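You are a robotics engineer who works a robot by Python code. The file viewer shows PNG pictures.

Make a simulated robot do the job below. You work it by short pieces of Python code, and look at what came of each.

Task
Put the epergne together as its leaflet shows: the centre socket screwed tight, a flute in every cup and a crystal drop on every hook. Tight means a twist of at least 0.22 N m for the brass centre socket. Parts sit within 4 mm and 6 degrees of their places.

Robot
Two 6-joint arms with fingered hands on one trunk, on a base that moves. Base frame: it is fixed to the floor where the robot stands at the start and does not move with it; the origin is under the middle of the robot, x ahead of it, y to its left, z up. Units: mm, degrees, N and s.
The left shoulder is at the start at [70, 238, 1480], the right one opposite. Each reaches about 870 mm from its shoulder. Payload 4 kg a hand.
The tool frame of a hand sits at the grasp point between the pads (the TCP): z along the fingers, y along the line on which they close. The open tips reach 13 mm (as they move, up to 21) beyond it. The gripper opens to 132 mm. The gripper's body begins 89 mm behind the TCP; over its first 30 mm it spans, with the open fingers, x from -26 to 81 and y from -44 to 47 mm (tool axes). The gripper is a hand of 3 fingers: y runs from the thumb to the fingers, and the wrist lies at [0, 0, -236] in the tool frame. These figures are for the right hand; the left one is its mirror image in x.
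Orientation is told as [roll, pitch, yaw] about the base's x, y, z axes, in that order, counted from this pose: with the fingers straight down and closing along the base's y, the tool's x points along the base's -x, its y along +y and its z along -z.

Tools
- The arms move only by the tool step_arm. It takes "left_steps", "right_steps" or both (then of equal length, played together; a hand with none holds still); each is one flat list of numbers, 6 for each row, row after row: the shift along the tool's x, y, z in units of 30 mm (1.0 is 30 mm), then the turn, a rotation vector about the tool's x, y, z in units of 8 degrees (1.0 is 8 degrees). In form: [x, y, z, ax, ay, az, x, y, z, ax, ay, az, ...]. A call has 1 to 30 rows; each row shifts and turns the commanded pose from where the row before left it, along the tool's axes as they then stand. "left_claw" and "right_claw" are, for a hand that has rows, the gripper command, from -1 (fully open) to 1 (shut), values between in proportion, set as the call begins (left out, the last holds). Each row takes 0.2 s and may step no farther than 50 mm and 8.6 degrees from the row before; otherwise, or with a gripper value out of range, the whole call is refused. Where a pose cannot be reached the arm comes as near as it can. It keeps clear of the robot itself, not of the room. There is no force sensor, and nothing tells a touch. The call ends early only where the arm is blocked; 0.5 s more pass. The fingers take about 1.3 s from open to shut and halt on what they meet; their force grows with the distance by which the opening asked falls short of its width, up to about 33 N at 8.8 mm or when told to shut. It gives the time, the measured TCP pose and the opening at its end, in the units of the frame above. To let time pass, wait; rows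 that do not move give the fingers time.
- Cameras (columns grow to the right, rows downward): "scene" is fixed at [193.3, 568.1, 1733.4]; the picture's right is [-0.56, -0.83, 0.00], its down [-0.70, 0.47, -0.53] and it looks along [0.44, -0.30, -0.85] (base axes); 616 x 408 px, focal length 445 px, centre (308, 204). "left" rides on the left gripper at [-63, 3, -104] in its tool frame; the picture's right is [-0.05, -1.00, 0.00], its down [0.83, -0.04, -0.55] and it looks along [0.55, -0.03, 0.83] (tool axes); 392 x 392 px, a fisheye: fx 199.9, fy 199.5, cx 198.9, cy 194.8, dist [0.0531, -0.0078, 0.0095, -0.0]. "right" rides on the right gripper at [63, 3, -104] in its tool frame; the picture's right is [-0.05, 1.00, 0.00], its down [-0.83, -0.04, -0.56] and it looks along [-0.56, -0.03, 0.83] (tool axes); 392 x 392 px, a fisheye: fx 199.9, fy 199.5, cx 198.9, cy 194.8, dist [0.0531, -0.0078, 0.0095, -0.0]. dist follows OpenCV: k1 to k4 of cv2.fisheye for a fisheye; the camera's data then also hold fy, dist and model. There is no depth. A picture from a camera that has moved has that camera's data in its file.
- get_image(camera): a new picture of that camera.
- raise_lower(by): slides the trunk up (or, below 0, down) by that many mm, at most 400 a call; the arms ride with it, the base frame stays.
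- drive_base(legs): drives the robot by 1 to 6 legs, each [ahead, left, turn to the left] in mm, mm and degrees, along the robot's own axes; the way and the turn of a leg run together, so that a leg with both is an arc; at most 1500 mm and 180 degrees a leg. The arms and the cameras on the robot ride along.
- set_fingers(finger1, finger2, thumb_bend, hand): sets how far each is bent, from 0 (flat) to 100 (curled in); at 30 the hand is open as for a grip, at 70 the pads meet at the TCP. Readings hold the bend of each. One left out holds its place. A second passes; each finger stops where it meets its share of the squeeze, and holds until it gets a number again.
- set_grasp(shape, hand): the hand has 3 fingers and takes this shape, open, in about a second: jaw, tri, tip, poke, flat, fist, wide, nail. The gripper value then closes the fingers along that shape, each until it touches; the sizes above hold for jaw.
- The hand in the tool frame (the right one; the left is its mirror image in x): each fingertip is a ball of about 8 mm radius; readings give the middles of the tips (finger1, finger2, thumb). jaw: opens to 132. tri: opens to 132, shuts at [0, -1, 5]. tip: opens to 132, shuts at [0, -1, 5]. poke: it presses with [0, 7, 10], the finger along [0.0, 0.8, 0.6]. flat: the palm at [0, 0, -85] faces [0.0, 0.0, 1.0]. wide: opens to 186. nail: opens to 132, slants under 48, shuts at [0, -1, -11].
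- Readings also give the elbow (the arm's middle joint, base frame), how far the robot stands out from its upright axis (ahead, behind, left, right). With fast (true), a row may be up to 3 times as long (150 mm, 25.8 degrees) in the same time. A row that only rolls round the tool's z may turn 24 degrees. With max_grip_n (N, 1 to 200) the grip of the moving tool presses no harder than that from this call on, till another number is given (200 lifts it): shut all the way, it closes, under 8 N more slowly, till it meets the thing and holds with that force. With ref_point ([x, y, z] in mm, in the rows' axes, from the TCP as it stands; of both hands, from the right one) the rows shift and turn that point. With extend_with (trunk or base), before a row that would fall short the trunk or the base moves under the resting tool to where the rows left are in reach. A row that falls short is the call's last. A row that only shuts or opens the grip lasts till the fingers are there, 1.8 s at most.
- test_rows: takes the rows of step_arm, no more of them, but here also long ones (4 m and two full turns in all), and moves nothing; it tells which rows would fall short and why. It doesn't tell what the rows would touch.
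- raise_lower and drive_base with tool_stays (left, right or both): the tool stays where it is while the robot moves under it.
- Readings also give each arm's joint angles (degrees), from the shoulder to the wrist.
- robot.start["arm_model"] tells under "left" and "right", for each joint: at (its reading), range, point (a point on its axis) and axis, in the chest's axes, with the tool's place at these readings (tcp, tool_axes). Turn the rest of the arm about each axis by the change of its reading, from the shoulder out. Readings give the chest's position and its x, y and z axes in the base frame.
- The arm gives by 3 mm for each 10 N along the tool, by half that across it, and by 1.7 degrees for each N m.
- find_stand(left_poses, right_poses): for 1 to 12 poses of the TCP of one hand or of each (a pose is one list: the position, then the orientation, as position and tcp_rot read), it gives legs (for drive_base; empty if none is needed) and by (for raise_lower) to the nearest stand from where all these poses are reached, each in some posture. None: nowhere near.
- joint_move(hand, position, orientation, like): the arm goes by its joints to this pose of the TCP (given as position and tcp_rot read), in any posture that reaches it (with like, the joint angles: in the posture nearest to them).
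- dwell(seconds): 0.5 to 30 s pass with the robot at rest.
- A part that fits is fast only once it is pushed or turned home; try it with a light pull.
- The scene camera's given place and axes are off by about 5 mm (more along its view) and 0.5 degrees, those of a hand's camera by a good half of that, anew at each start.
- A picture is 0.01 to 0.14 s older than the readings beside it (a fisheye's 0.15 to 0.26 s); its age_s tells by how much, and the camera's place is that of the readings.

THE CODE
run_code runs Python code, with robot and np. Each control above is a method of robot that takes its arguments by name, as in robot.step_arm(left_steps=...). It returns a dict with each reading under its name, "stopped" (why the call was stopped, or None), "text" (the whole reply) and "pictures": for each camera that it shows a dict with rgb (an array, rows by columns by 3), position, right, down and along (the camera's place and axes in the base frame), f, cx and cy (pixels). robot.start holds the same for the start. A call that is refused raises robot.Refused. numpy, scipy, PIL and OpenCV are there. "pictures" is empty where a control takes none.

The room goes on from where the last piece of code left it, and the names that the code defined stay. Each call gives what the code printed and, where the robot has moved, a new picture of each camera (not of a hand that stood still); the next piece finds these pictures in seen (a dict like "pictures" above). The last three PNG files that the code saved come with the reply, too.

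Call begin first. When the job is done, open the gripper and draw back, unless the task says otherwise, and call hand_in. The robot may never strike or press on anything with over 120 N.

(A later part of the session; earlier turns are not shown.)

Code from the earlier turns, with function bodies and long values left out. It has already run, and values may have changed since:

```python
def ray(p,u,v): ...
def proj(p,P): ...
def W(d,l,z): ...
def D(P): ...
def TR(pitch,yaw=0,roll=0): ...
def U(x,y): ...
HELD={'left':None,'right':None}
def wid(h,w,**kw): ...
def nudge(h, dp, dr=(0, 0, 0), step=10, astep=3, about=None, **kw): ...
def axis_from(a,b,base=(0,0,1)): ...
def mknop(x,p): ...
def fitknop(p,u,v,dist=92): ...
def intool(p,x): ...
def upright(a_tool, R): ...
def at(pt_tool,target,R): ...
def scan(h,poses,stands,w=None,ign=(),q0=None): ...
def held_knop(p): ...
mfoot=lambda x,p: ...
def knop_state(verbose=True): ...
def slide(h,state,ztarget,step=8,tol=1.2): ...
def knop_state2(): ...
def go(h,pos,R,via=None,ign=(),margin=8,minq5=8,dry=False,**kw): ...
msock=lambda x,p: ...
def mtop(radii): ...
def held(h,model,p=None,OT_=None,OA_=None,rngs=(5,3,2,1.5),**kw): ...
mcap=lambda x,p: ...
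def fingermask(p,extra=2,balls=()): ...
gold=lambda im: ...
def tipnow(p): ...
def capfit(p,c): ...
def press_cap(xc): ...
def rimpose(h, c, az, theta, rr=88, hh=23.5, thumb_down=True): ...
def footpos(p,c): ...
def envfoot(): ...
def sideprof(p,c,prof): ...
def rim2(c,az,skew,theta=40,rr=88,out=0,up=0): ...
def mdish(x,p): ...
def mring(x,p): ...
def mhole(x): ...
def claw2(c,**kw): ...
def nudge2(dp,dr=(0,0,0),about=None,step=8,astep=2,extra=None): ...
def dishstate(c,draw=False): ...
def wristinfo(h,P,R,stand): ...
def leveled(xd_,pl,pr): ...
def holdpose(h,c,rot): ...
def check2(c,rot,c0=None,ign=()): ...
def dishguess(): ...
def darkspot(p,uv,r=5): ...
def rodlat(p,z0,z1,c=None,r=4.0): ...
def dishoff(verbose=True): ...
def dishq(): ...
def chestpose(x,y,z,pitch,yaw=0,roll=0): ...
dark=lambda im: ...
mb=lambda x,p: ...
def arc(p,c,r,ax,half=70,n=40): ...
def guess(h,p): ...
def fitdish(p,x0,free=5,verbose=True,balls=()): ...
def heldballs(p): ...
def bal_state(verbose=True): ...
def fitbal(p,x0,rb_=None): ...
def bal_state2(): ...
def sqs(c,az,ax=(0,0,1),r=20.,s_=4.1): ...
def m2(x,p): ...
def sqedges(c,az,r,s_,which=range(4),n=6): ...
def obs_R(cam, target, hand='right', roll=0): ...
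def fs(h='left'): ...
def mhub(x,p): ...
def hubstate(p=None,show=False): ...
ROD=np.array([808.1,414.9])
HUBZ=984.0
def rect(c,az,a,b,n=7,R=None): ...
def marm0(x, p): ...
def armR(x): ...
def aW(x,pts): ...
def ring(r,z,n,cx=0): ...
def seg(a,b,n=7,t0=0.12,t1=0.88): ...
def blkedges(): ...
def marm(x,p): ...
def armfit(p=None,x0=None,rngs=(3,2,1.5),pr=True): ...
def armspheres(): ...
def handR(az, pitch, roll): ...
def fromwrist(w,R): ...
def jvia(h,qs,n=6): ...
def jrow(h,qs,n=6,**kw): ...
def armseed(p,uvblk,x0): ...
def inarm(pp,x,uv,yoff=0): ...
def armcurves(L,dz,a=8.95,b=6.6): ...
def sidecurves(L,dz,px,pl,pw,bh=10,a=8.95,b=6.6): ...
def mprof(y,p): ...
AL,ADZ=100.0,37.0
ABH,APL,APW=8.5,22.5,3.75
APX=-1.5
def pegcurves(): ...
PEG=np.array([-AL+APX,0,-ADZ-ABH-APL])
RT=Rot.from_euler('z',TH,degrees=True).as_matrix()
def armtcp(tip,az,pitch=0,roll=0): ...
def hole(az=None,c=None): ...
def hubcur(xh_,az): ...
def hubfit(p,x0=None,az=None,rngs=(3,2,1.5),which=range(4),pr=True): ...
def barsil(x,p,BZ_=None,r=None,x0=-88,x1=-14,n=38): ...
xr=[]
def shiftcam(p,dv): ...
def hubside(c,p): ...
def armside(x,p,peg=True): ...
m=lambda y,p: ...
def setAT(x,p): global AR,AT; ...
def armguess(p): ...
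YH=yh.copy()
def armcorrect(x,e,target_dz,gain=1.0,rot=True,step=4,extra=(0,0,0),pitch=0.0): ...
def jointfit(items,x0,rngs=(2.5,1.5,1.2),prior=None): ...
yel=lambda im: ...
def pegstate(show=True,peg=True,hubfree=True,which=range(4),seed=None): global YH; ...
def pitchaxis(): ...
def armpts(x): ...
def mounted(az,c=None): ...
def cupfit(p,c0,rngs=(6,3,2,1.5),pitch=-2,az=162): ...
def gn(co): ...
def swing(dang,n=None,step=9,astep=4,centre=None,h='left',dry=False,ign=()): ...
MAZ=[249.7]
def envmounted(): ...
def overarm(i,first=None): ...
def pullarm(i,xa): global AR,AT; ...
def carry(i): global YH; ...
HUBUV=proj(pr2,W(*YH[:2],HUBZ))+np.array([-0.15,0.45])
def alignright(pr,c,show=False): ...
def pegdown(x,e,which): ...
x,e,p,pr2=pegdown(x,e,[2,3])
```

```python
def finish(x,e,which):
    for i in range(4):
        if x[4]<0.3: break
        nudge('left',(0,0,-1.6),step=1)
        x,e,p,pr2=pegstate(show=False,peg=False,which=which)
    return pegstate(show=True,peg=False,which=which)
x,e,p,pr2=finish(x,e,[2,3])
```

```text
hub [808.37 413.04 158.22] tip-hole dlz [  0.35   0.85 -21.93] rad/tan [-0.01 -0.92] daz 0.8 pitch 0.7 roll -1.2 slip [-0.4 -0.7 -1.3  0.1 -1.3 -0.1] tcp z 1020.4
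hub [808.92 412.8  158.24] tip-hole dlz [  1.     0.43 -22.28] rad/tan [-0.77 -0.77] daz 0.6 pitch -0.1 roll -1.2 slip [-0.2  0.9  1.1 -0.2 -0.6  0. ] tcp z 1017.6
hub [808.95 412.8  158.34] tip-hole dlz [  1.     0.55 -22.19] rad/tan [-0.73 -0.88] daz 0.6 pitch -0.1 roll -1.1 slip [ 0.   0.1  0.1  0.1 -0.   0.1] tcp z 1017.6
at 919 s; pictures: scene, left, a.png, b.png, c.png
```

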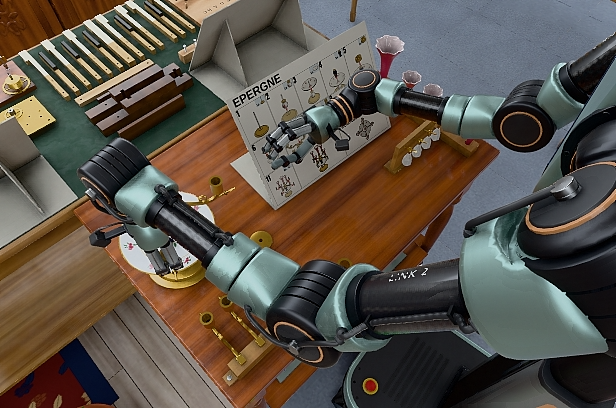

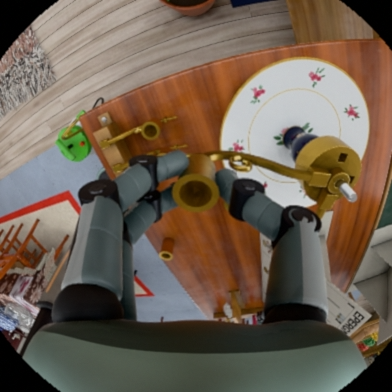

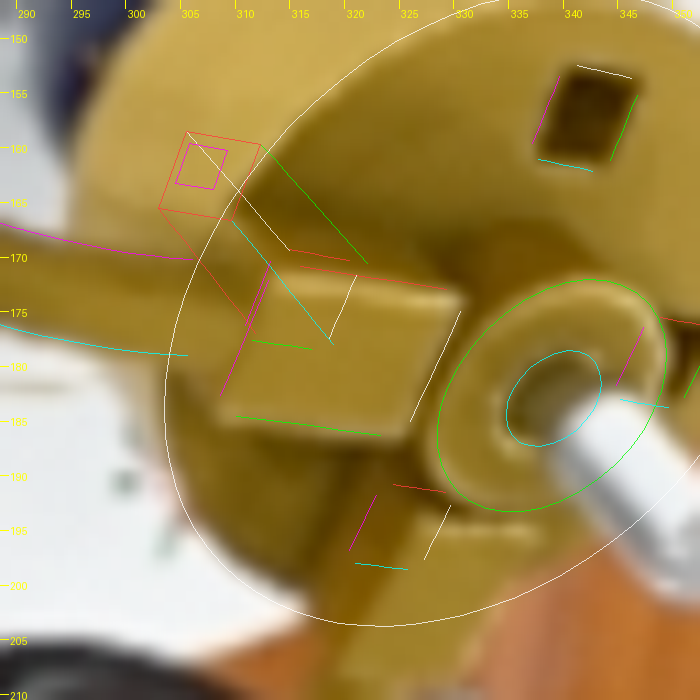

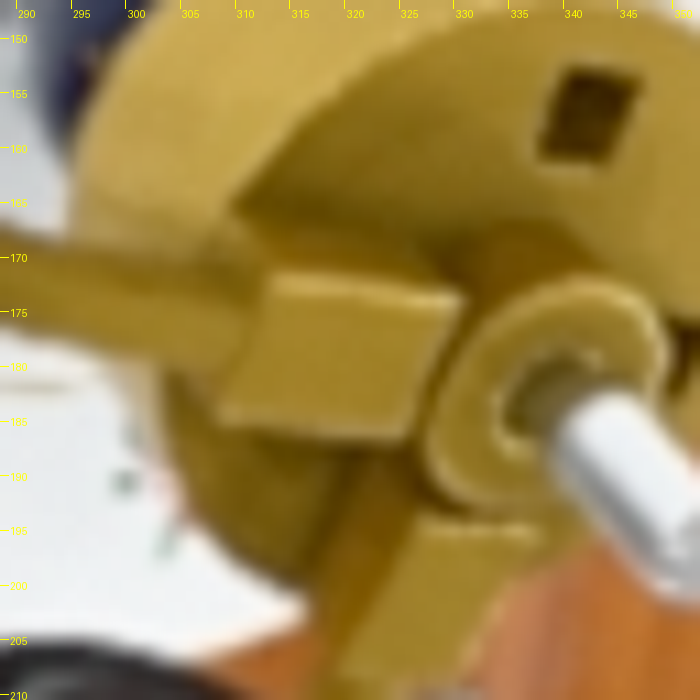

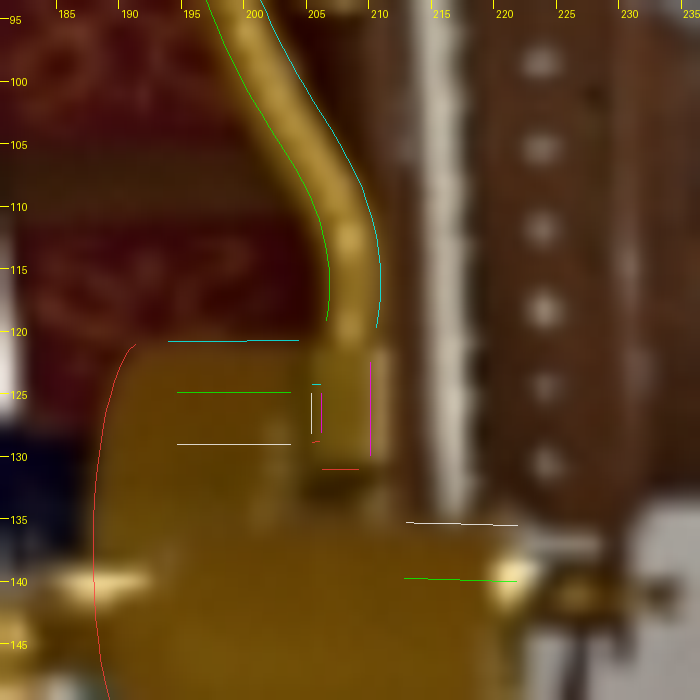

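```python
def release_swing(x,to=250.3):
    global MAZ
    HELD['left']=None
    nudge('left',(0,0,0.6),step=1); wid('left',46)
    az=YH[2]; c=mounted(az,YH[:2])[:3]+[0,0,-3.3]
    p=fs(); c=cupfit(p,c,az=az); print('cup after release',c)
    MAZ=[az+90*(len(MAZ)-k) for k in range(len(MAZ))]+[az]; envmounted()
    if to is None: return c,p
    Rs=TR(0,az-180); tg=np.array([c[0],c[1],c[2]-10])-2.2*(RT.T@Rs[:,1])
    go('left',tg,Rs,via=[((c[0]+1,c[1]-1,c[2]-8),TR(0,30))],step=10,astep=6,margin=2)
    p=fs(); c=cupfit(p,c,az=az); ct=p['R'].T@(W(*c)-p['P']); print('in tool',ct)
    nudge('left',RT.T@p['R']@np.array([ct[0]+0.7,ct[1]-4,0]))
    wid('left',25)
    swing(to-az+0.6,ign=('m0','m1','m2','m3'))
    p=fs(); c=cupfit(p,D(p['P']+p['R']@[1,4.5,-10]),az=to); a=np.degrees(np.arctan2(*(c[:2]-ROD)[::-1]))%360
    print(c,'in tool',p['R'].T@(W(*c)-p['P']),a,np.linalg.norm(c[:2]-ROD))
    MAZ=[m_+(a-az) for m_ in MAZ]; envmounted(); print(MAZ)
    wid('left',46); nudge('left',(0,0,35),step=12)
    return c,p
c,p=release_swing(x)
```

```text
cup after release [ 694.32  457.86 1025.86]
in tool [  0.86   3.58 -12.22]
[ 769.35  298.91 1026.  ] in tool [ -2.77   2.91 -11.35] 251.52683363781455 122.2933881292741
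[np.float64(341.52683363781455), np.float64(251.52683363781455)]
at 937 s; pictures: scene, left
```

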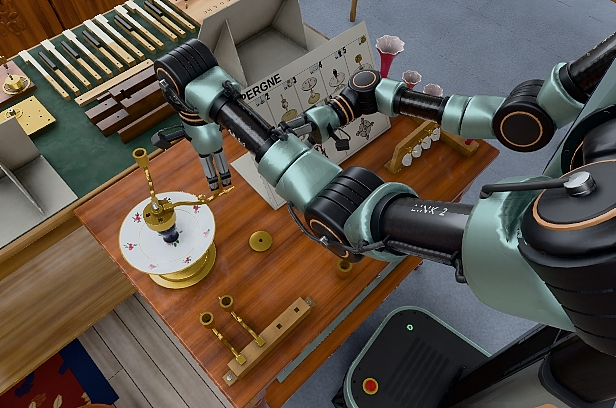

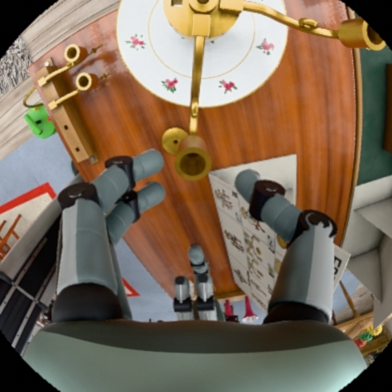

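```python
xa,p=overarm(2,[((720,340,1050),TR(0,20)),((665,390,1020),TR(0,-50))])
x,p,ok=pullarm(2,xa)
```

```text
cup [623.91 414.9  859.14   0.65] in tool [  0.66   2.98 -12.42]
contact 15.6 now 15.6
cup [623.87 414.47 859.84] az/pitch/roll [ 0.35 -1.02 -0.3 ] block [523.23 413.66 824.64] | in tool [  0.19   2.55 -13.02] [ 1.34 -0.12  0.67] tcp [621.4  414.2  846.81]
cup [621.44 415.07 862.21] az/pitch/roll [ 0.37  0.   -0.48] block [521.45 414.12 825.21] | in tool [ -0.08   1.76 -13.18] [ 0.2  -0.28  0.61] tcp [619.73 415.07 849.03]
cup [620.82 413.76 865.38] az/pitch/roll [ 0.26  1.08 -0.05] block [521.54 413.28 826.5 ] | in tool [ -0.29   1.13 -13.54] [-0.89  0.1   0.74] tcp [619.73 413.99 851.83]
cup [621.58 414.8  868.35] az/pitch/roll [0.35 1.04 0.02] block [522.27 414.21 829.54] | in tool [ -0.14   1.08 -13.4 ] [-0.87  0.15  0.67] tcp [620.55 414.89 854.95]
cup [622.43 413.59 872.12] az/pitch/roll [ 0.33  0.66 -0.15] block [522.86 412.92 833.98] | in tool [ -0.04   1.27 -13.28] [-0.39  0.04  0.72] tcp [621.23 413.56 858.83]
cup [622.18 415.24 876.52] az/pitch/roll [0.93 0.55 0.14] block [522.55 413.71 838.56] | in tool [  0.16   1.66 -12.94] [-0.29  0.3   0.08] tcp [620.58 415.02 863.57]
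cup [622.48 414.64 880.9 ] az/pitch/roll [ 0.56  0.5  -0.1 ] block [522.81 413.61 843.03] | in tool [ -0.03   1.75 -13.16] [-0.26  0.1   0.46] tcp [620.79 414.59 867.73]
cup [621.59 415.34 886.23] az/pitch/roll [ 0.32  1.04 -0.34] block [522.28 414.57 847.41] | in tool [ -0.1   1.7 -13.2] [-0.7  -0.18  0.73] tcp [619.96 415.37 873.01]
cup [621.29 415.02 890.76] az/pitch/roll [ 0.09  1.   -0.86] block [521.95 414.32 852.03] | in tool [ -0.18   1.71 -13.27] [-0.72 -0.76  0.94] tcp [619.64 415.15 877.48]
cup [621.6  415.28 895.13] az/pitch/roll [ 0.28  0.92 -0.57] block [522.21 414.42 856.53] | in tool [ -0.09   1.71 -13.16] [-0.64 -0.41  0.74] tcp [619.95 415.29 881.96]
at 960 s; pictures: scene, left, a.png
```

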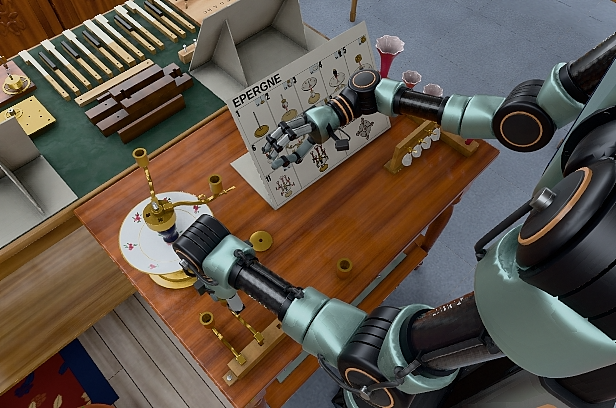

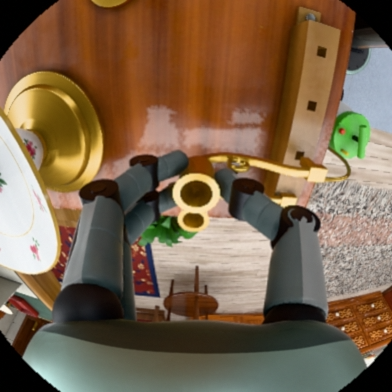

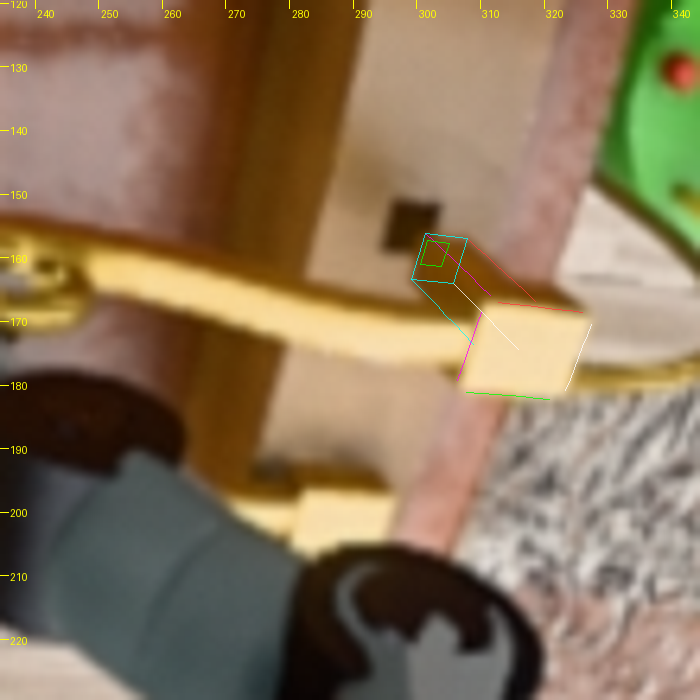

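```python
carry(2)
x,e,p,pr2=pegstate(show=False,which=[0,3])
if np.linalg.norm(e-[-14,5,12])<6:
    armcorrect(x,e,4.5,pitch=0.5)
x,e,p,pr2=pegstate(which=[0,3])
```

```text
err 0.0 minq5 87 dq 4 qend [  24.   16.    0.   84.   16. -109.  153.] clear {'hub': (12.5, 'held', 52), 'rod': (18.9, 'held', 52), 'm1': (24.6, 'held', 51), 'armrack': (29.5, 'held', 0), 'arm3': (29.8, 'held', 0)}
hub [809.47 412.79 159.14] tip-hole dlz [-13.26   1.79  10.62] rad/tan [13.02  3.05] daz 2.8 pitch -0.7 roll 0.4 slip [-0.5 -1.9 -2.8  0.9 -0.8  0.3] tcp z 1051.1
move [13.26 -1.79 -6.12] [ 0.8   0.96 -2.83]
hub [809.16 413.48 159.14] tip-hole dlz [0.66 0.68 4.05] rad/tan [-0.38 -0.87] daz 0.5 pitch 0.8 roll 0.6 slip [0.  0.6 0.9 0.3 0.2 0.6] tcp z 1046.2
at 979 s; pictures: scene, left, a.png, b.png, c.png
```

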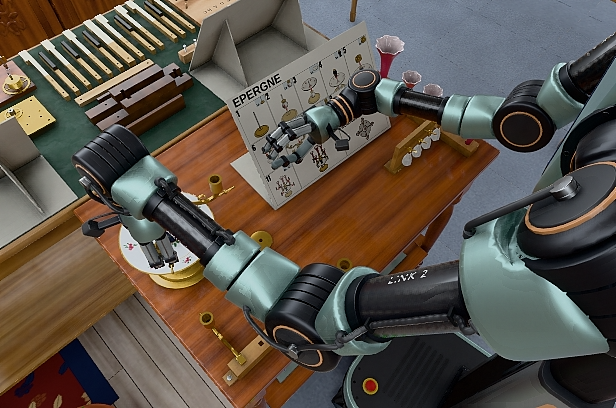

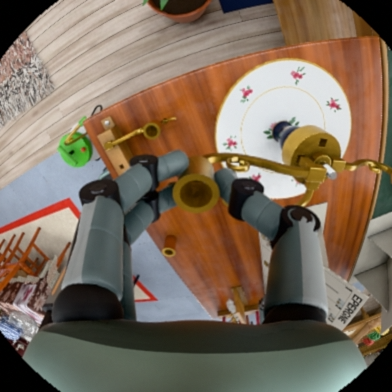

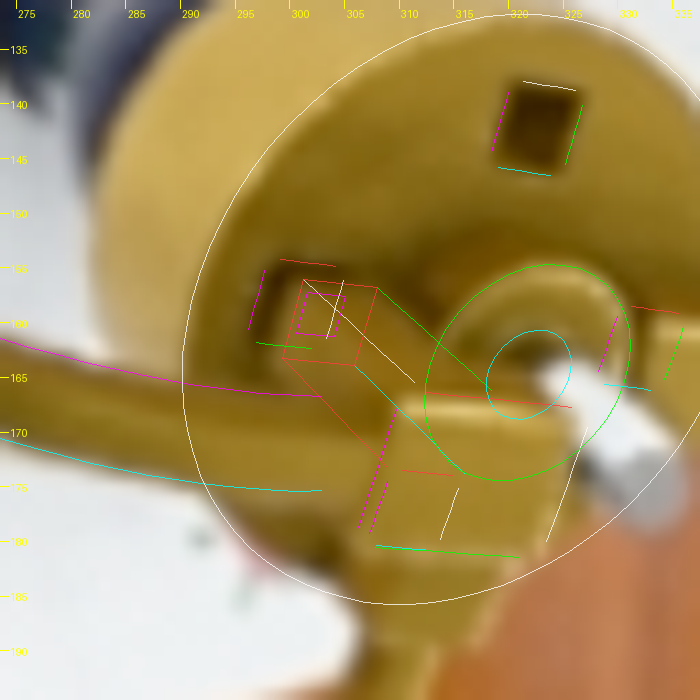

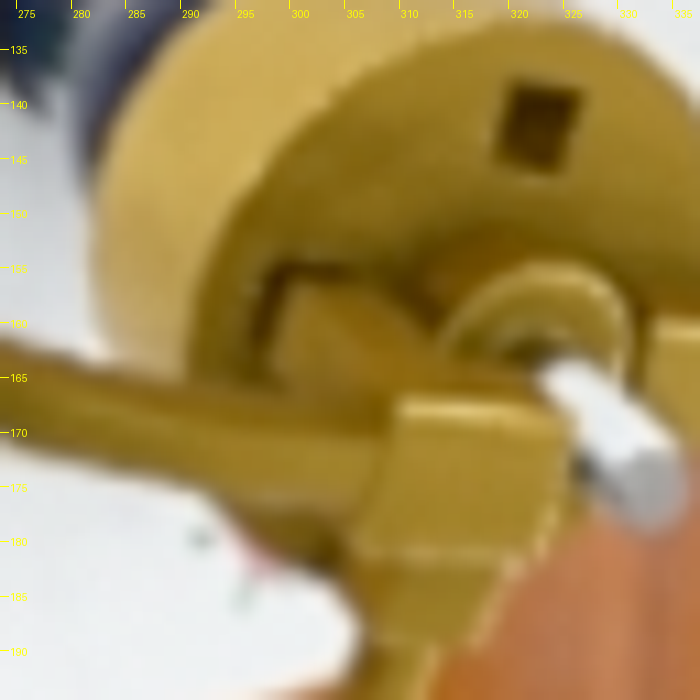

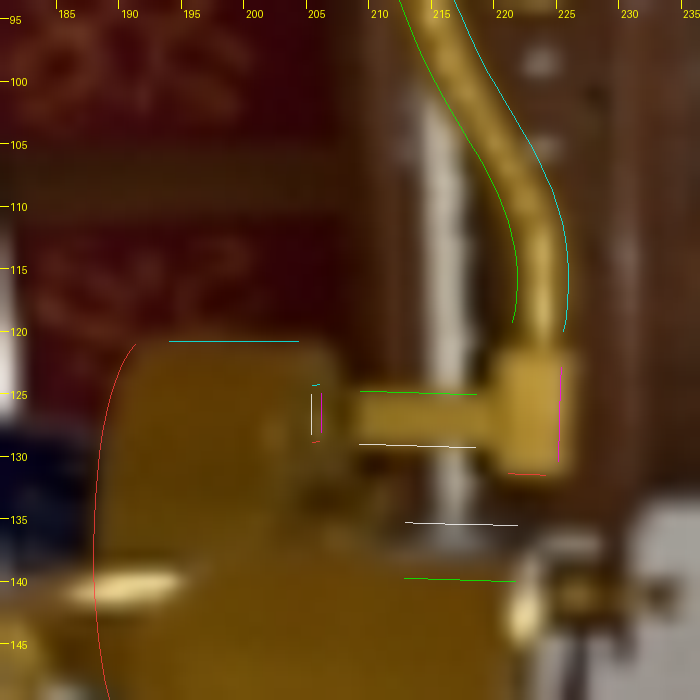

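```python
x,e,p,pr2=pegdown(x,e,[3])
if e[2]<-21: x,e,p,pr2=finish(x,e,[3])
```

```text
hub [809.82 413.05 159.31] tip-hole dlz [-0.28  0.52  1.29] rad/tan [ 0.44 -0.39] daz 0.7 pitch 0.6 roll 0.4 slip [-0.1 -1.1 -1.5  0.3 -0.2 -0.2] tcp z 1044.5
hub [809.35 413.18 159.65] tip-hole dlz [ 0.61  0.27 -1.12] rad/tan [-0.48 -0.47] daz 0.5 pitch 0.1 roll 0.5 slip [-0.2  0.3  0.2  0.2 -0.5  0.1] tcp z 1041.0
hub [809.19 412.96 159.62] tip-hole dlz [ 1.16  1.1  -3.72] rad/tan [-0.71 -1.43] daz 0.4 pitch -0.1 roll -1.2 slip [-0.1 -0.5  0.2 -0.1 -0.2 -1.6] tcp z 1037.9
hub [809.31 412.63 159.56] tip-hole dlz [-0.15  0.7  -8.86] rad/tan [ 0.38 -0.6 ] daz 0.1 pitch 1.2 roll -0.5 slip [ 0.5  0.1 -0.3 -0.4  1.3  0.6] tcp z 1035.4
hub [808.56 413.39 158.17] tip-hole dlz [  0.23   0.69 -11.48] rad/tan [ 0.04 -0.72] daz 1.0 pitch 1.4 roll -1.7 slip [-0.3  0.4  1.4 -0.5  0.2 -1.2] tcp z 1031.6
hub [809.45 413.32 159.41] tip-hole dlz [  0.05   1.06 -12.3 ] rad/tan [ 0.32 -1.01] daz 0.1 pitch -0.2 roll -1.9 slip [-0.7 -0.6 -1.1  0.3 -1.5 -0.2] tcp z 1029.2
hub [809.09 412.72 158.85] tip-hole dlz [  0.11   0.69 -13.37] rad/tan [ 0.14 -0.69] daz 0.3 pitch -0.7 roll -1.5 slip [-0.3  0.8  1.2 -0.4 -0.4  0.3] tcp z 1026.1
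hub [809.13 412.6  158.69] tip-hole dlz [ -0.37   0.34 -14.44] rad/tan [ 0.47 -0.18] daz 0.5 pitch -1.6 roll -2.2 slip [-0.7 -0.4 -0.5 -0.1 -1.1 -0.6] tcp z 1023.7
hub [809.5  412.34 160.03] tip-hole dlz [ -1.03   1.43 -20.48] rad/tan [ 1.45 -0.99] daz -0.4 pitch 3.6 roll -1.0 slip [ 2.  -0.   0.2  0.5  2.8  1.4] tcp z 1026.5
hub [808.82 412.96 159.32] tip-hole dlz [ -1.45   0.86 -22.08] rad/tan [ 1.66 -0.29] daz 0.0 pitch 3.1 roll -1.1 slip [-0.3  0.3  0.5 -0.3 -0.5 -0.1] tcp z 1023.6
hub [808.75 412.97 159.42] tip-hole dlz [ -0.69   0.9  -21.67] rad/tan [ 0.96 -0.6 ] daz 0.3 pitch 2.7 roll -0.9 slip [-0.  -0.2 -0.3  0.4 -0.4  0.2] tcp z 1023.7
hub [809.07 412.54 159.68] tip-hole dlz [ -0.96   0.9  -22.15] rad/tan [ 1.22 -0.51] daz 0.1 pitch 2.3 roll -1.0 slip [-0.5  0.2 -0.2  0.  -0.3 -0.1] tcp z 1022.8
hub [809.88 412.45 159.29] tip-hole dlz [ -1.46   0.94 -22.64] rad/tan [ 1.7  -0.36] daz 0.3 pitch 1.9 roll -1.3 slip [-0.3 -0.4 -0.7 -0.2 -0.5 -0.2] tcp z 1022.2
hub [809.02 413.34 159.05] tip-hole dlz [  0.15   0.74 -22.04] rad/tan [ 0.13 -0.75] daz 0.7 pitch 0.7 roll -1.0 slip [-0.3  0.5  0.7  0.2 -1.1  0.3] tcp z 1020.1
hub [808.55 412.88 158.48] tip-hole dlz [  1.1    0.19 -22.13] rad/tan [-0.95 -0.58] daz 1.2 pitch -0.5 roll -1.0 slip [-0.4 -0.  -0.1 -0.  -1.2 -0. ] tcp z 1018.0
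hub [808.26 412.26 158.45] tip-hole dlz [  1.14   0.33 -22.03] rad/tan [-0.94 -0.73] daz 1.2 pitch -0.6 roll -1.1 slip [ 0.  -0.1 -0.1 -0.  -0.  -0.2] tcp z 1018.0
at 1008 s; pictures: scene, left, a.png, b.png, c.png
```

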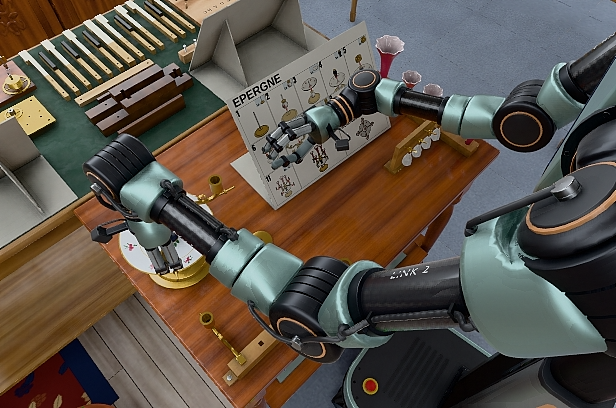

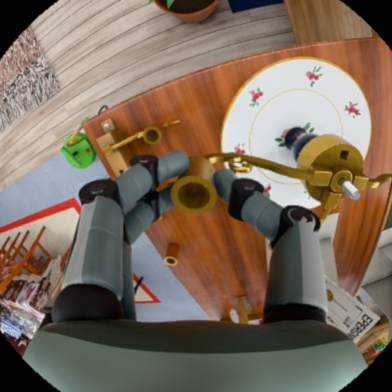

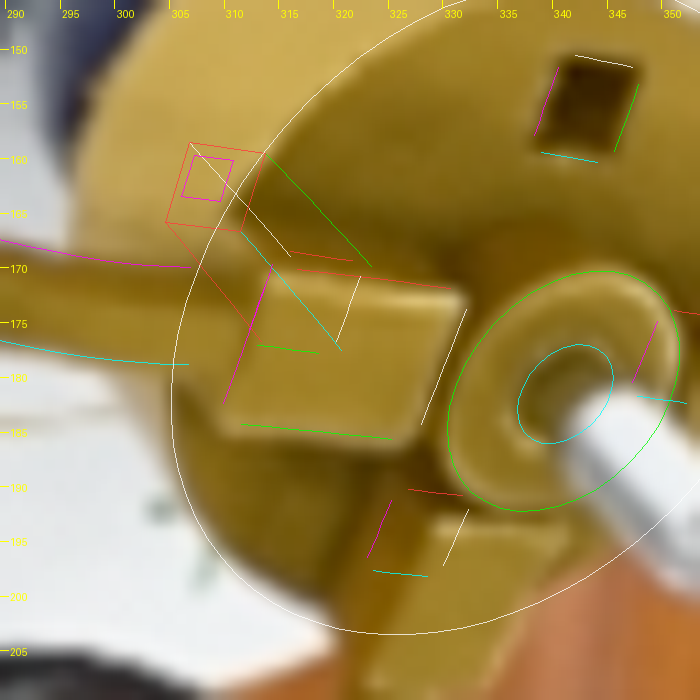

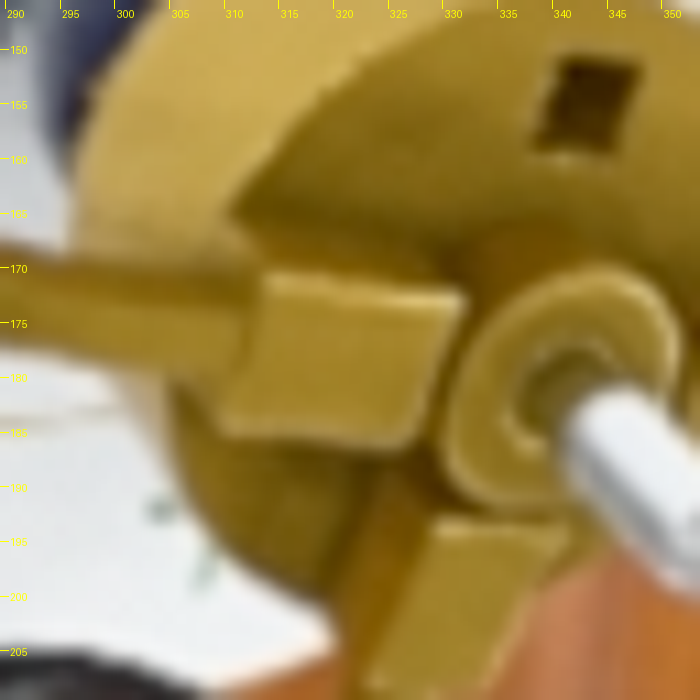

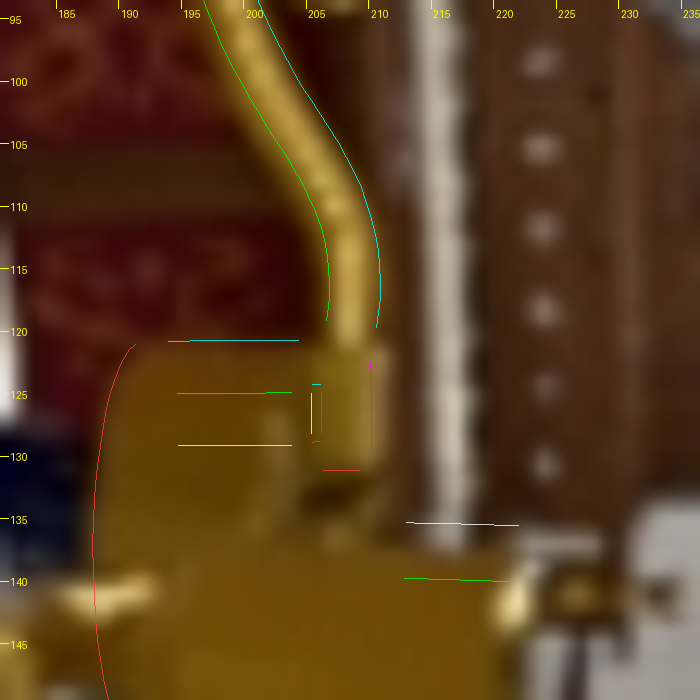

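```python
c,p=release_swing(x)
xa,p=overarm(3,[((720,340,1050),TR(0,20)),((660,410,1020),TR(0,-50))])
```

```text
cup after release [ 694.39  451.54 1019.96]
in tool [ -1.73   3.21 -17.13]
[ 773.17  300.56 1024.04] in tool [ -0.2    4.24 -14.99] 253.01364842375966 119.5510951933322
[np.float64(433.01364842375966), np.float64(343.01364842375966), np.float64(253.01364842375966)]
cup [622.03 464.35 860.76   0.57] in tool [  0.46   2.96 -12.31]
at 1034 s; pictures: scene, left, a.png
```

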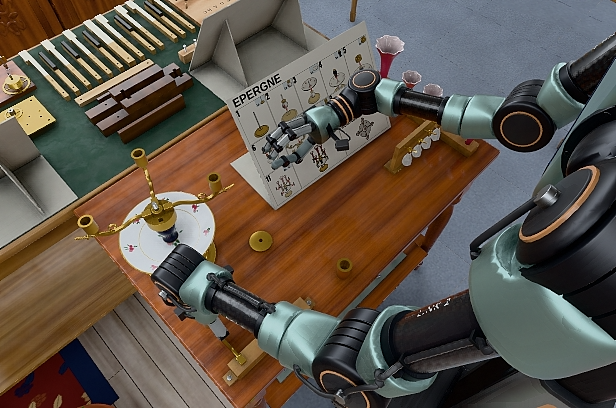

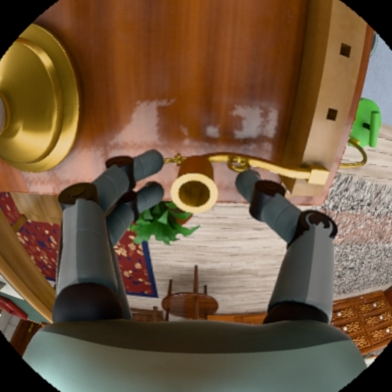

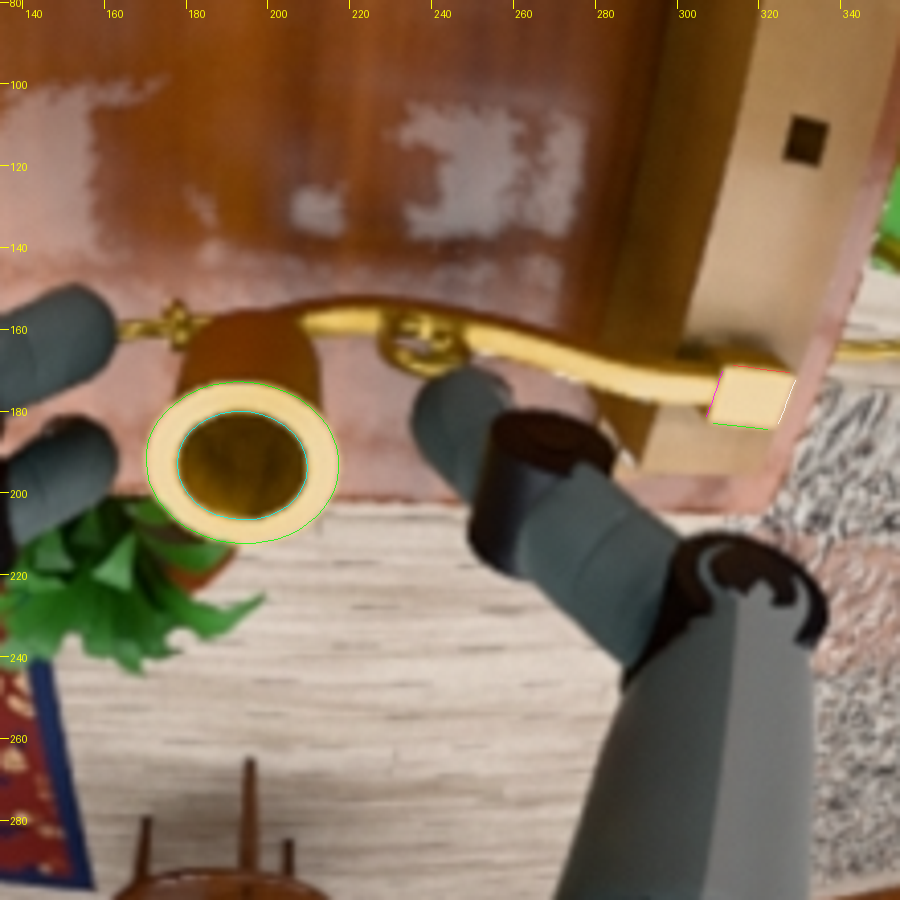

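```python
x,p,ok=pullarm(3,xa)
if ok:
    carry(3)
    x,e,p,pr2=pegstate(show=True,which=[0])
```

```text
contact 16.2 now 16.3
cup [621.85 464.01 861.43] az/pitch/roll [ 0.11 -0.84 -0.62] block [521.32 463.42 825.9 ] | in tool [  0.04   2.64 -13.07] [ 0.72 -0.58  0.99] tcp [619.18 463.91 848.37]
cup [621.7  464.08 862.43] az/pitch/roll [ 0.01  0.17 -1.1 ] block [521.81 463.35 825.14] | in tool [ -0.04   1.72 -13.15] [-0.4  -1.04  1.08] tcp [619.92 464.07 849.29]
cup [621.5  464.36 866.35] az/pitch/roll [-0.25  1.5  -1.22] block [522.5  464.01 826.75] | in tool [ -0.22   1.05 -13.  ] [-1.57 -1.18  1.32] tcp [620.43 464.55 853.35]
cup [622.1  464.27 867.89] az/pitch/roll [ 0.52 -0.97  0.2 ] block [521.49 463.48 832.59] | in tool [  0.1    1.96 -12.41] [0.85 0.27 0.55] tcp [620.12 464.11 855.48]
cup [622.38 465.35 872.22] az/pitch/roll [ 0.52 -0.66 -0.13] block [521.97 464.35 836.37] | in tool [  0.13   1.94 -12.41] [ 0.56 -0.09  0.58] tcp [620.42 465.18 859.81]
cup [621.99 465.33 877.41] az/pitch/roll [ 0.47 -0.54 -0.17] block [521.65 464.39 841.34] | in tool [  0.13   1.96 -12.43] [ 0.43 -0.1   0.61] tcp [620.   465.15 864.98]
cup [622.38 464.78 881.45] az/pitch/roll [ 0.5  -0.64 -0.36] block [521.98 463.67 845.56] | in tool [  0.08   2.02 -12.51] [ 0.5  -0.3   0.56] tcp [620.34 464.64 868.95]
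cup [622.   463.55 885.18] az/pitch/roll [ 0.71 -0.48  0.28] block [521.7  462.49 849.03] | in tool [  0.26   1.98 -12.19] [0.35 0.33 0.36] tcp [620.   463.24 873.  ]
cup [622.75 463.62 889.93] az/pitch/roll [ 0.71 -0.39  0.33] block [522.51 462.59 853.61] | in tool [  0.3    1.97 -12.14] [0.31 0.38 0.36] tcp [620.77 463.27 877.79]
cup [622.47 464.27 896.04] az/pitch/roll [-0.01  0.56 -1.03] block [522.84 463.62 858.06] | in tool [ -0.12   1.62 -12.98] [-0.65 -0.99  1.12] tcp [620.82 464.34 883.06]
err 0.0 minq5 86 dq 4 qend [  24.   16.    0.   85.   17. -109.  155.] clear {'hub': (12.5, 'held', 52), 'rod': (18.9, 'held', 52), 'm2': (24.7, 'held', 51), 'm0': (25.6, 'held', 52), 'armrack': (30.1, 'held', 0)}
hub [809.44 412.07 160.81] tip-hole dlz [-14.24   5.2   10.39] rad/tan [15.16 -0.23] daz 3.3 pitch -0.3 roll 0.4 slip [-0.1 -1.9 -2.7  1.2 -0.3  0.3] tcp z 1051.5
at 1066 s; pictures: scene, left, a.png, b.png, c.png
```

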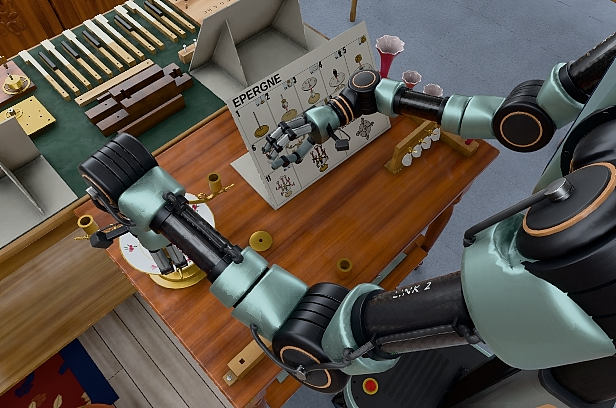

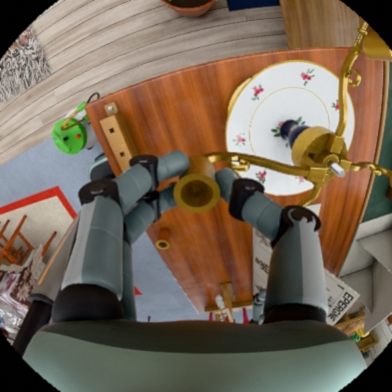

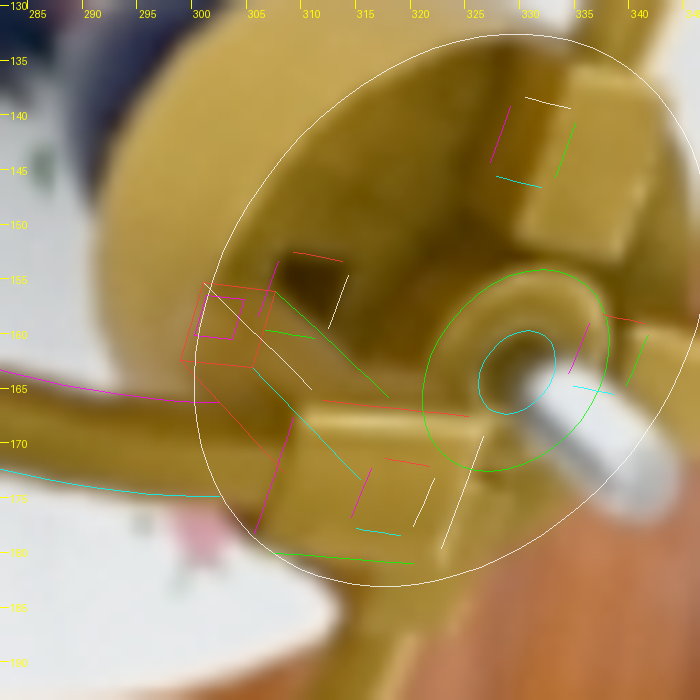

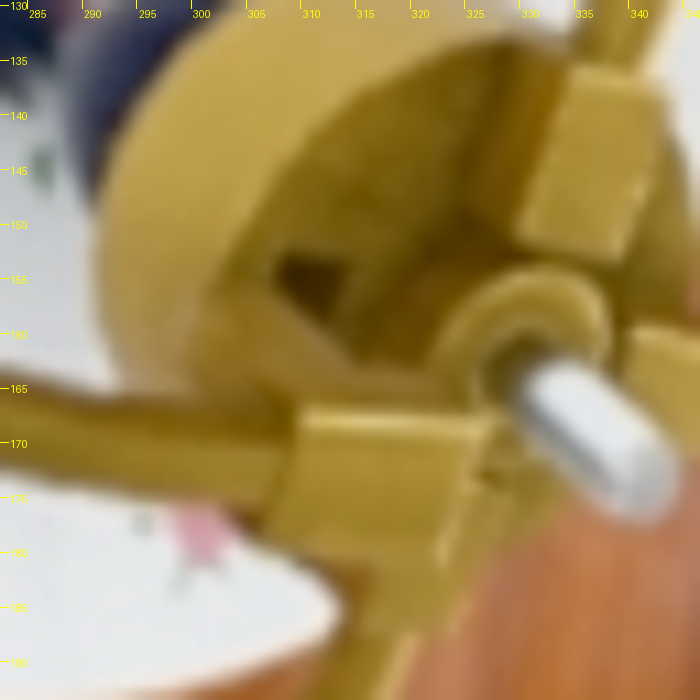

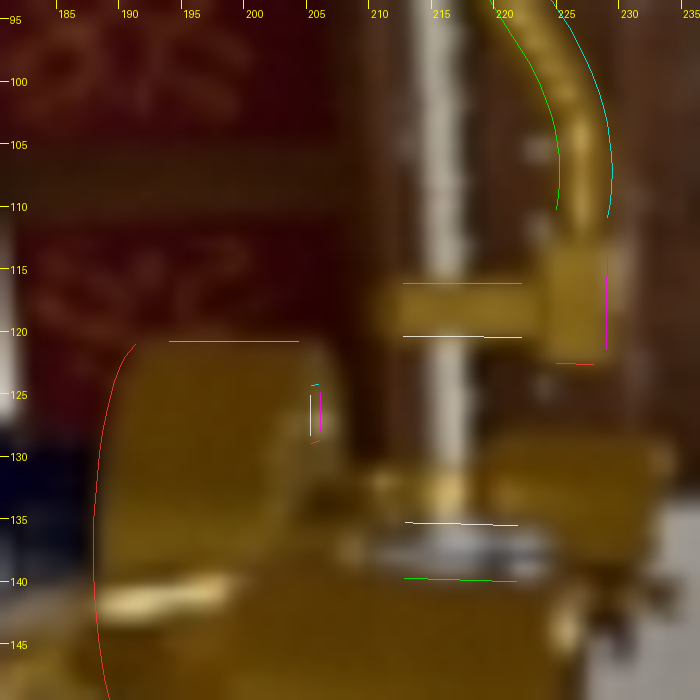

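```python
YH[2]=161.2
armcorrect(x,e,4.5,pitch=1.0)
x,e,p,pr2=pegstate(which=[])
```

```text
move [14.24 -5.2  -5.89] [ 0.73  1.14 -2.87]
hub [808.73 412.58 161.2 ] tip-hole dlz [-0.59 -0.36  4.49] rad/tan [0.44 0.53] daz 0.6 pitch 1.1 roll 0.5 slip [-0.1 -0.2 -0.4  0.4  0.   0.3] tcp z 1048.6
at 1068 s; pictures: scene, left, a.png, b.png, c.png
```

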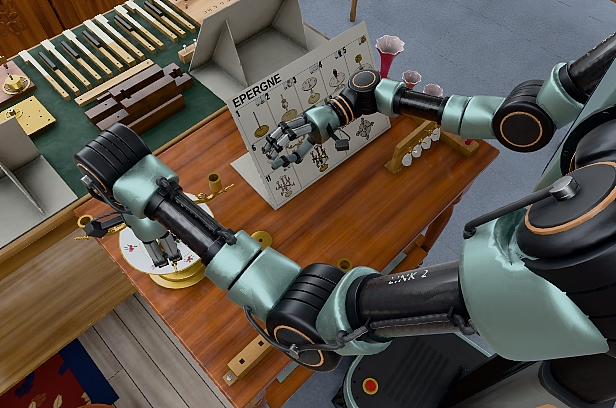

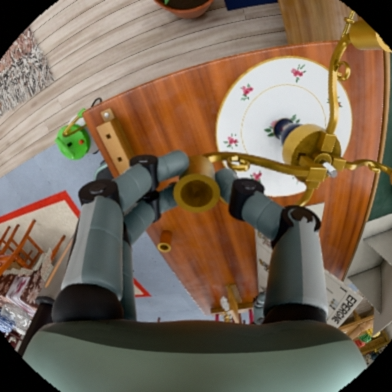

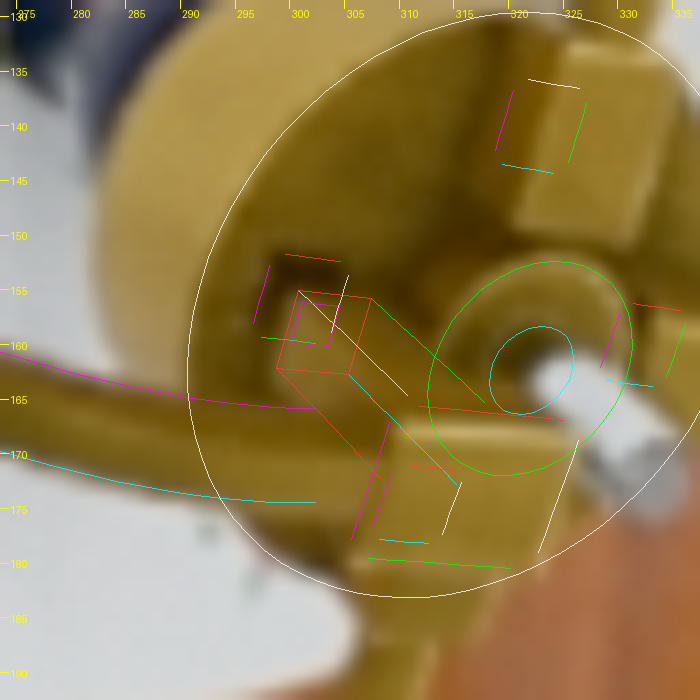

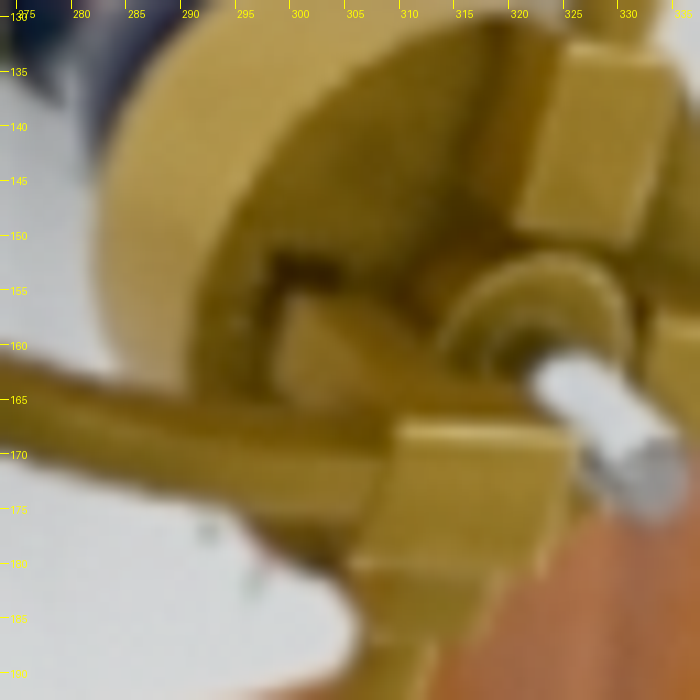

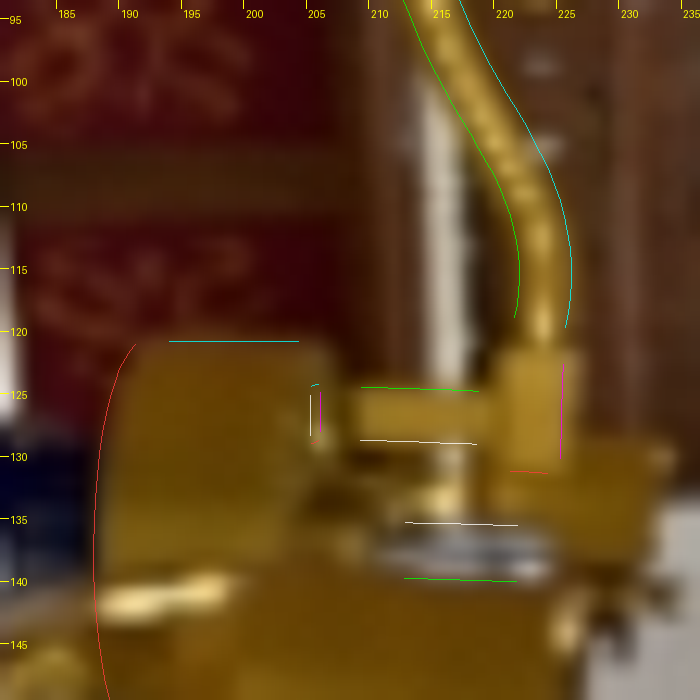

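```python
nudge('left',(0.55,0.75,-1.5),step=1.5)
x,e,p,pr2=pegstate(show=False,which=[])
x,e,p,pr2=pegdown(x,e,[])
if e[2]<-21: x,e,p,pr2=finish(x,e,[])
```

```text
hub [808.49 412.69 161.2 ] tip-hole dlz [0.1  2.2  2.95] rad/tan [ 0.62 -2.11] daz 0.2 pitch 1.2 roll -0.9 slip [-0.3  0.3  0.9 -0.4  0.  -1.4] tcp z 1046.2
hub [809.28 411.98 161.2 ] tip-hole dlz [0.45 0.75 0.23] rad/tan [-0.18 -0.86] daz 0.7 pitch 0.9 roll -0.7 slip [-0.1 -0.5 -0.8  0.5 -0.3  0.3] tcp z 1043.8
hub [809.02 412.72 161.2 ] tip-hole dlz [ 0.91  0.29 -1.61] rad/tan [-0.77 -0.57] daz 1.2 pitch -0.0 roll 0.1 slip [-0.6  0.7  0.4  0.5 -0.9  0.7] tcp z 1040.0
hub [809.42 412.81 161.2 ] tip-hole dlz [ 0.78  0.23 -1.68] rad/tan [-0.67 -0.47] daz 1.3 pitch -1.2 roll 0.1 slip [-0.7  0.2 -0.1  0.  -1.2  0.1] tcp z 1037.9
stops at -1.6766837520654008
hub [809.46 412.79 161.2 ] tip-hole dlz [ 1.38  0.1  -1.36] rad/tan [-1.27 -0.53] daz 1.5 pitch -1.5 roll 0.2 slip [ 0.1 -0.3 -0.3  0.2 -0.3  0.1] tcp z 1037.9
at 1077 s; pictures: scene, left, a.png, b.png, c.png
```

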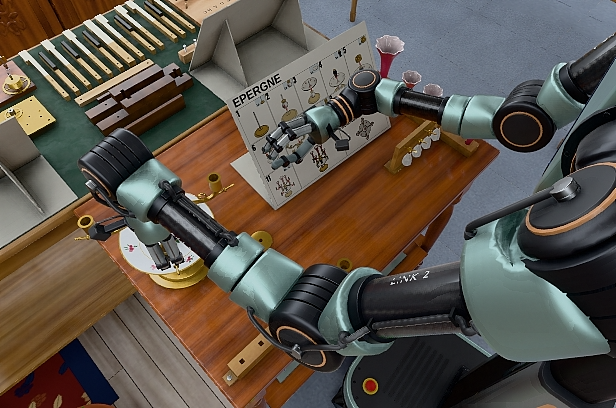

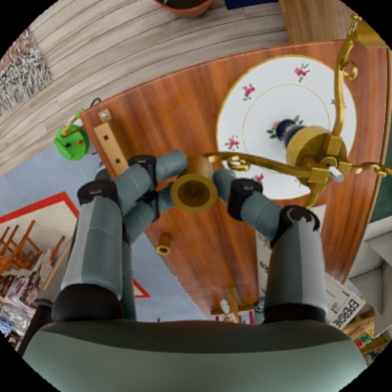

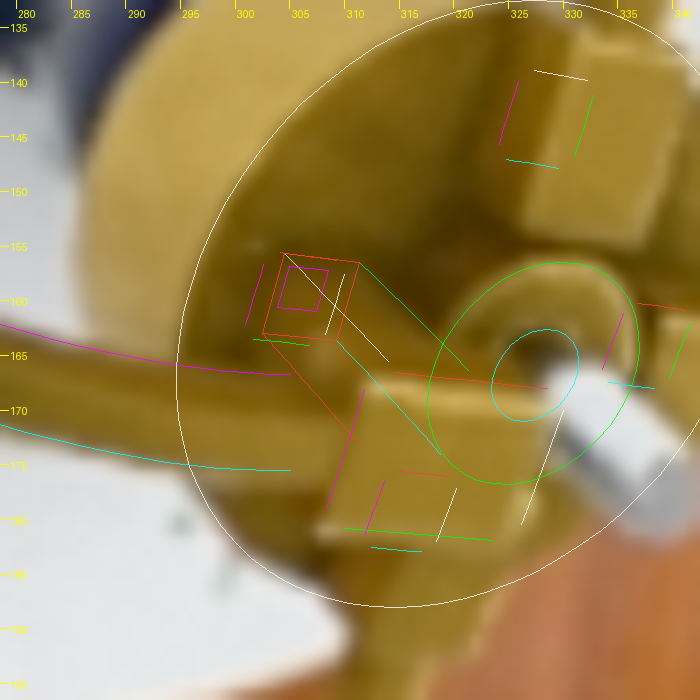

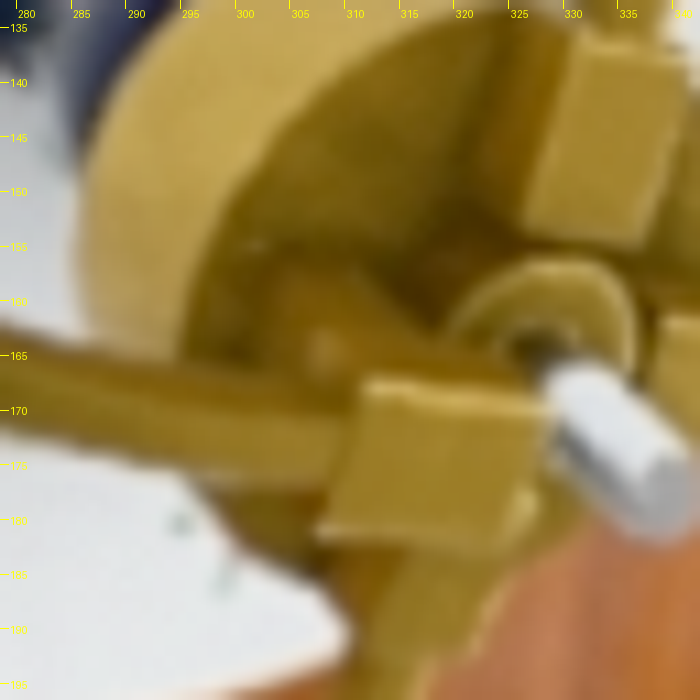

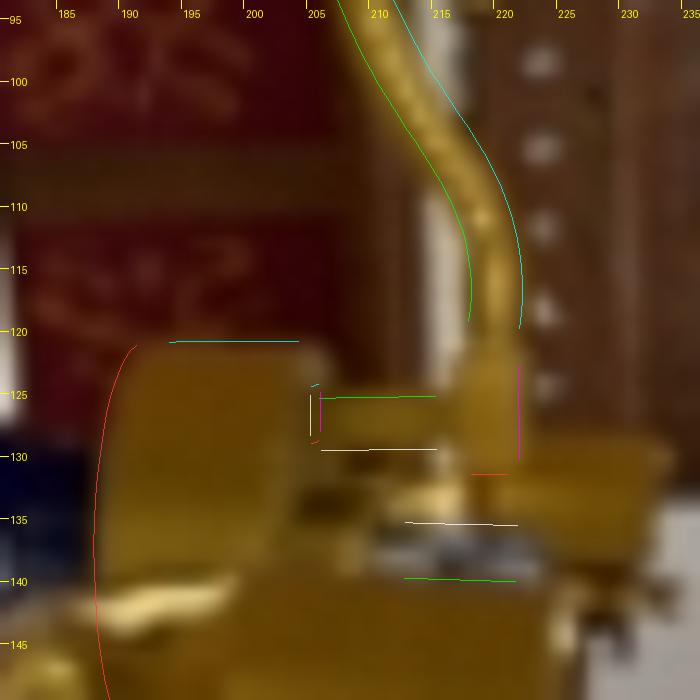

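```python
tip=D(aW(x,PEG)[0])
a_=np.radians(161.2); ur=np.array([np.cos(a_),np.sin(a_),0]); ut=np.array([-np.sin(a_),np.cos(a_),0])
nudge('left',1.0*ur+0.4*ut+[0,0,1.5],pitchaxis()*2.0+np.array([0,0,-1.0]),about=tip,step=1.5,astep=0.7)
x,e,p,pr2=pegstate(show=True,which=[])
```

```text
hub [808.77 413.03 161.2 ] tip-hole dlz [-0.08  0.19 -1.33] rad/tan [ 0.13 -0.16] daz 0.2 pitch 1.3 roll -0.8 slip [ 0.6 -0.2  0.1 -0.2  1.2 -0.8] tcp z 1042.8
at 1079 s; pictures: scene, left, a.png, b.png, c.png
```

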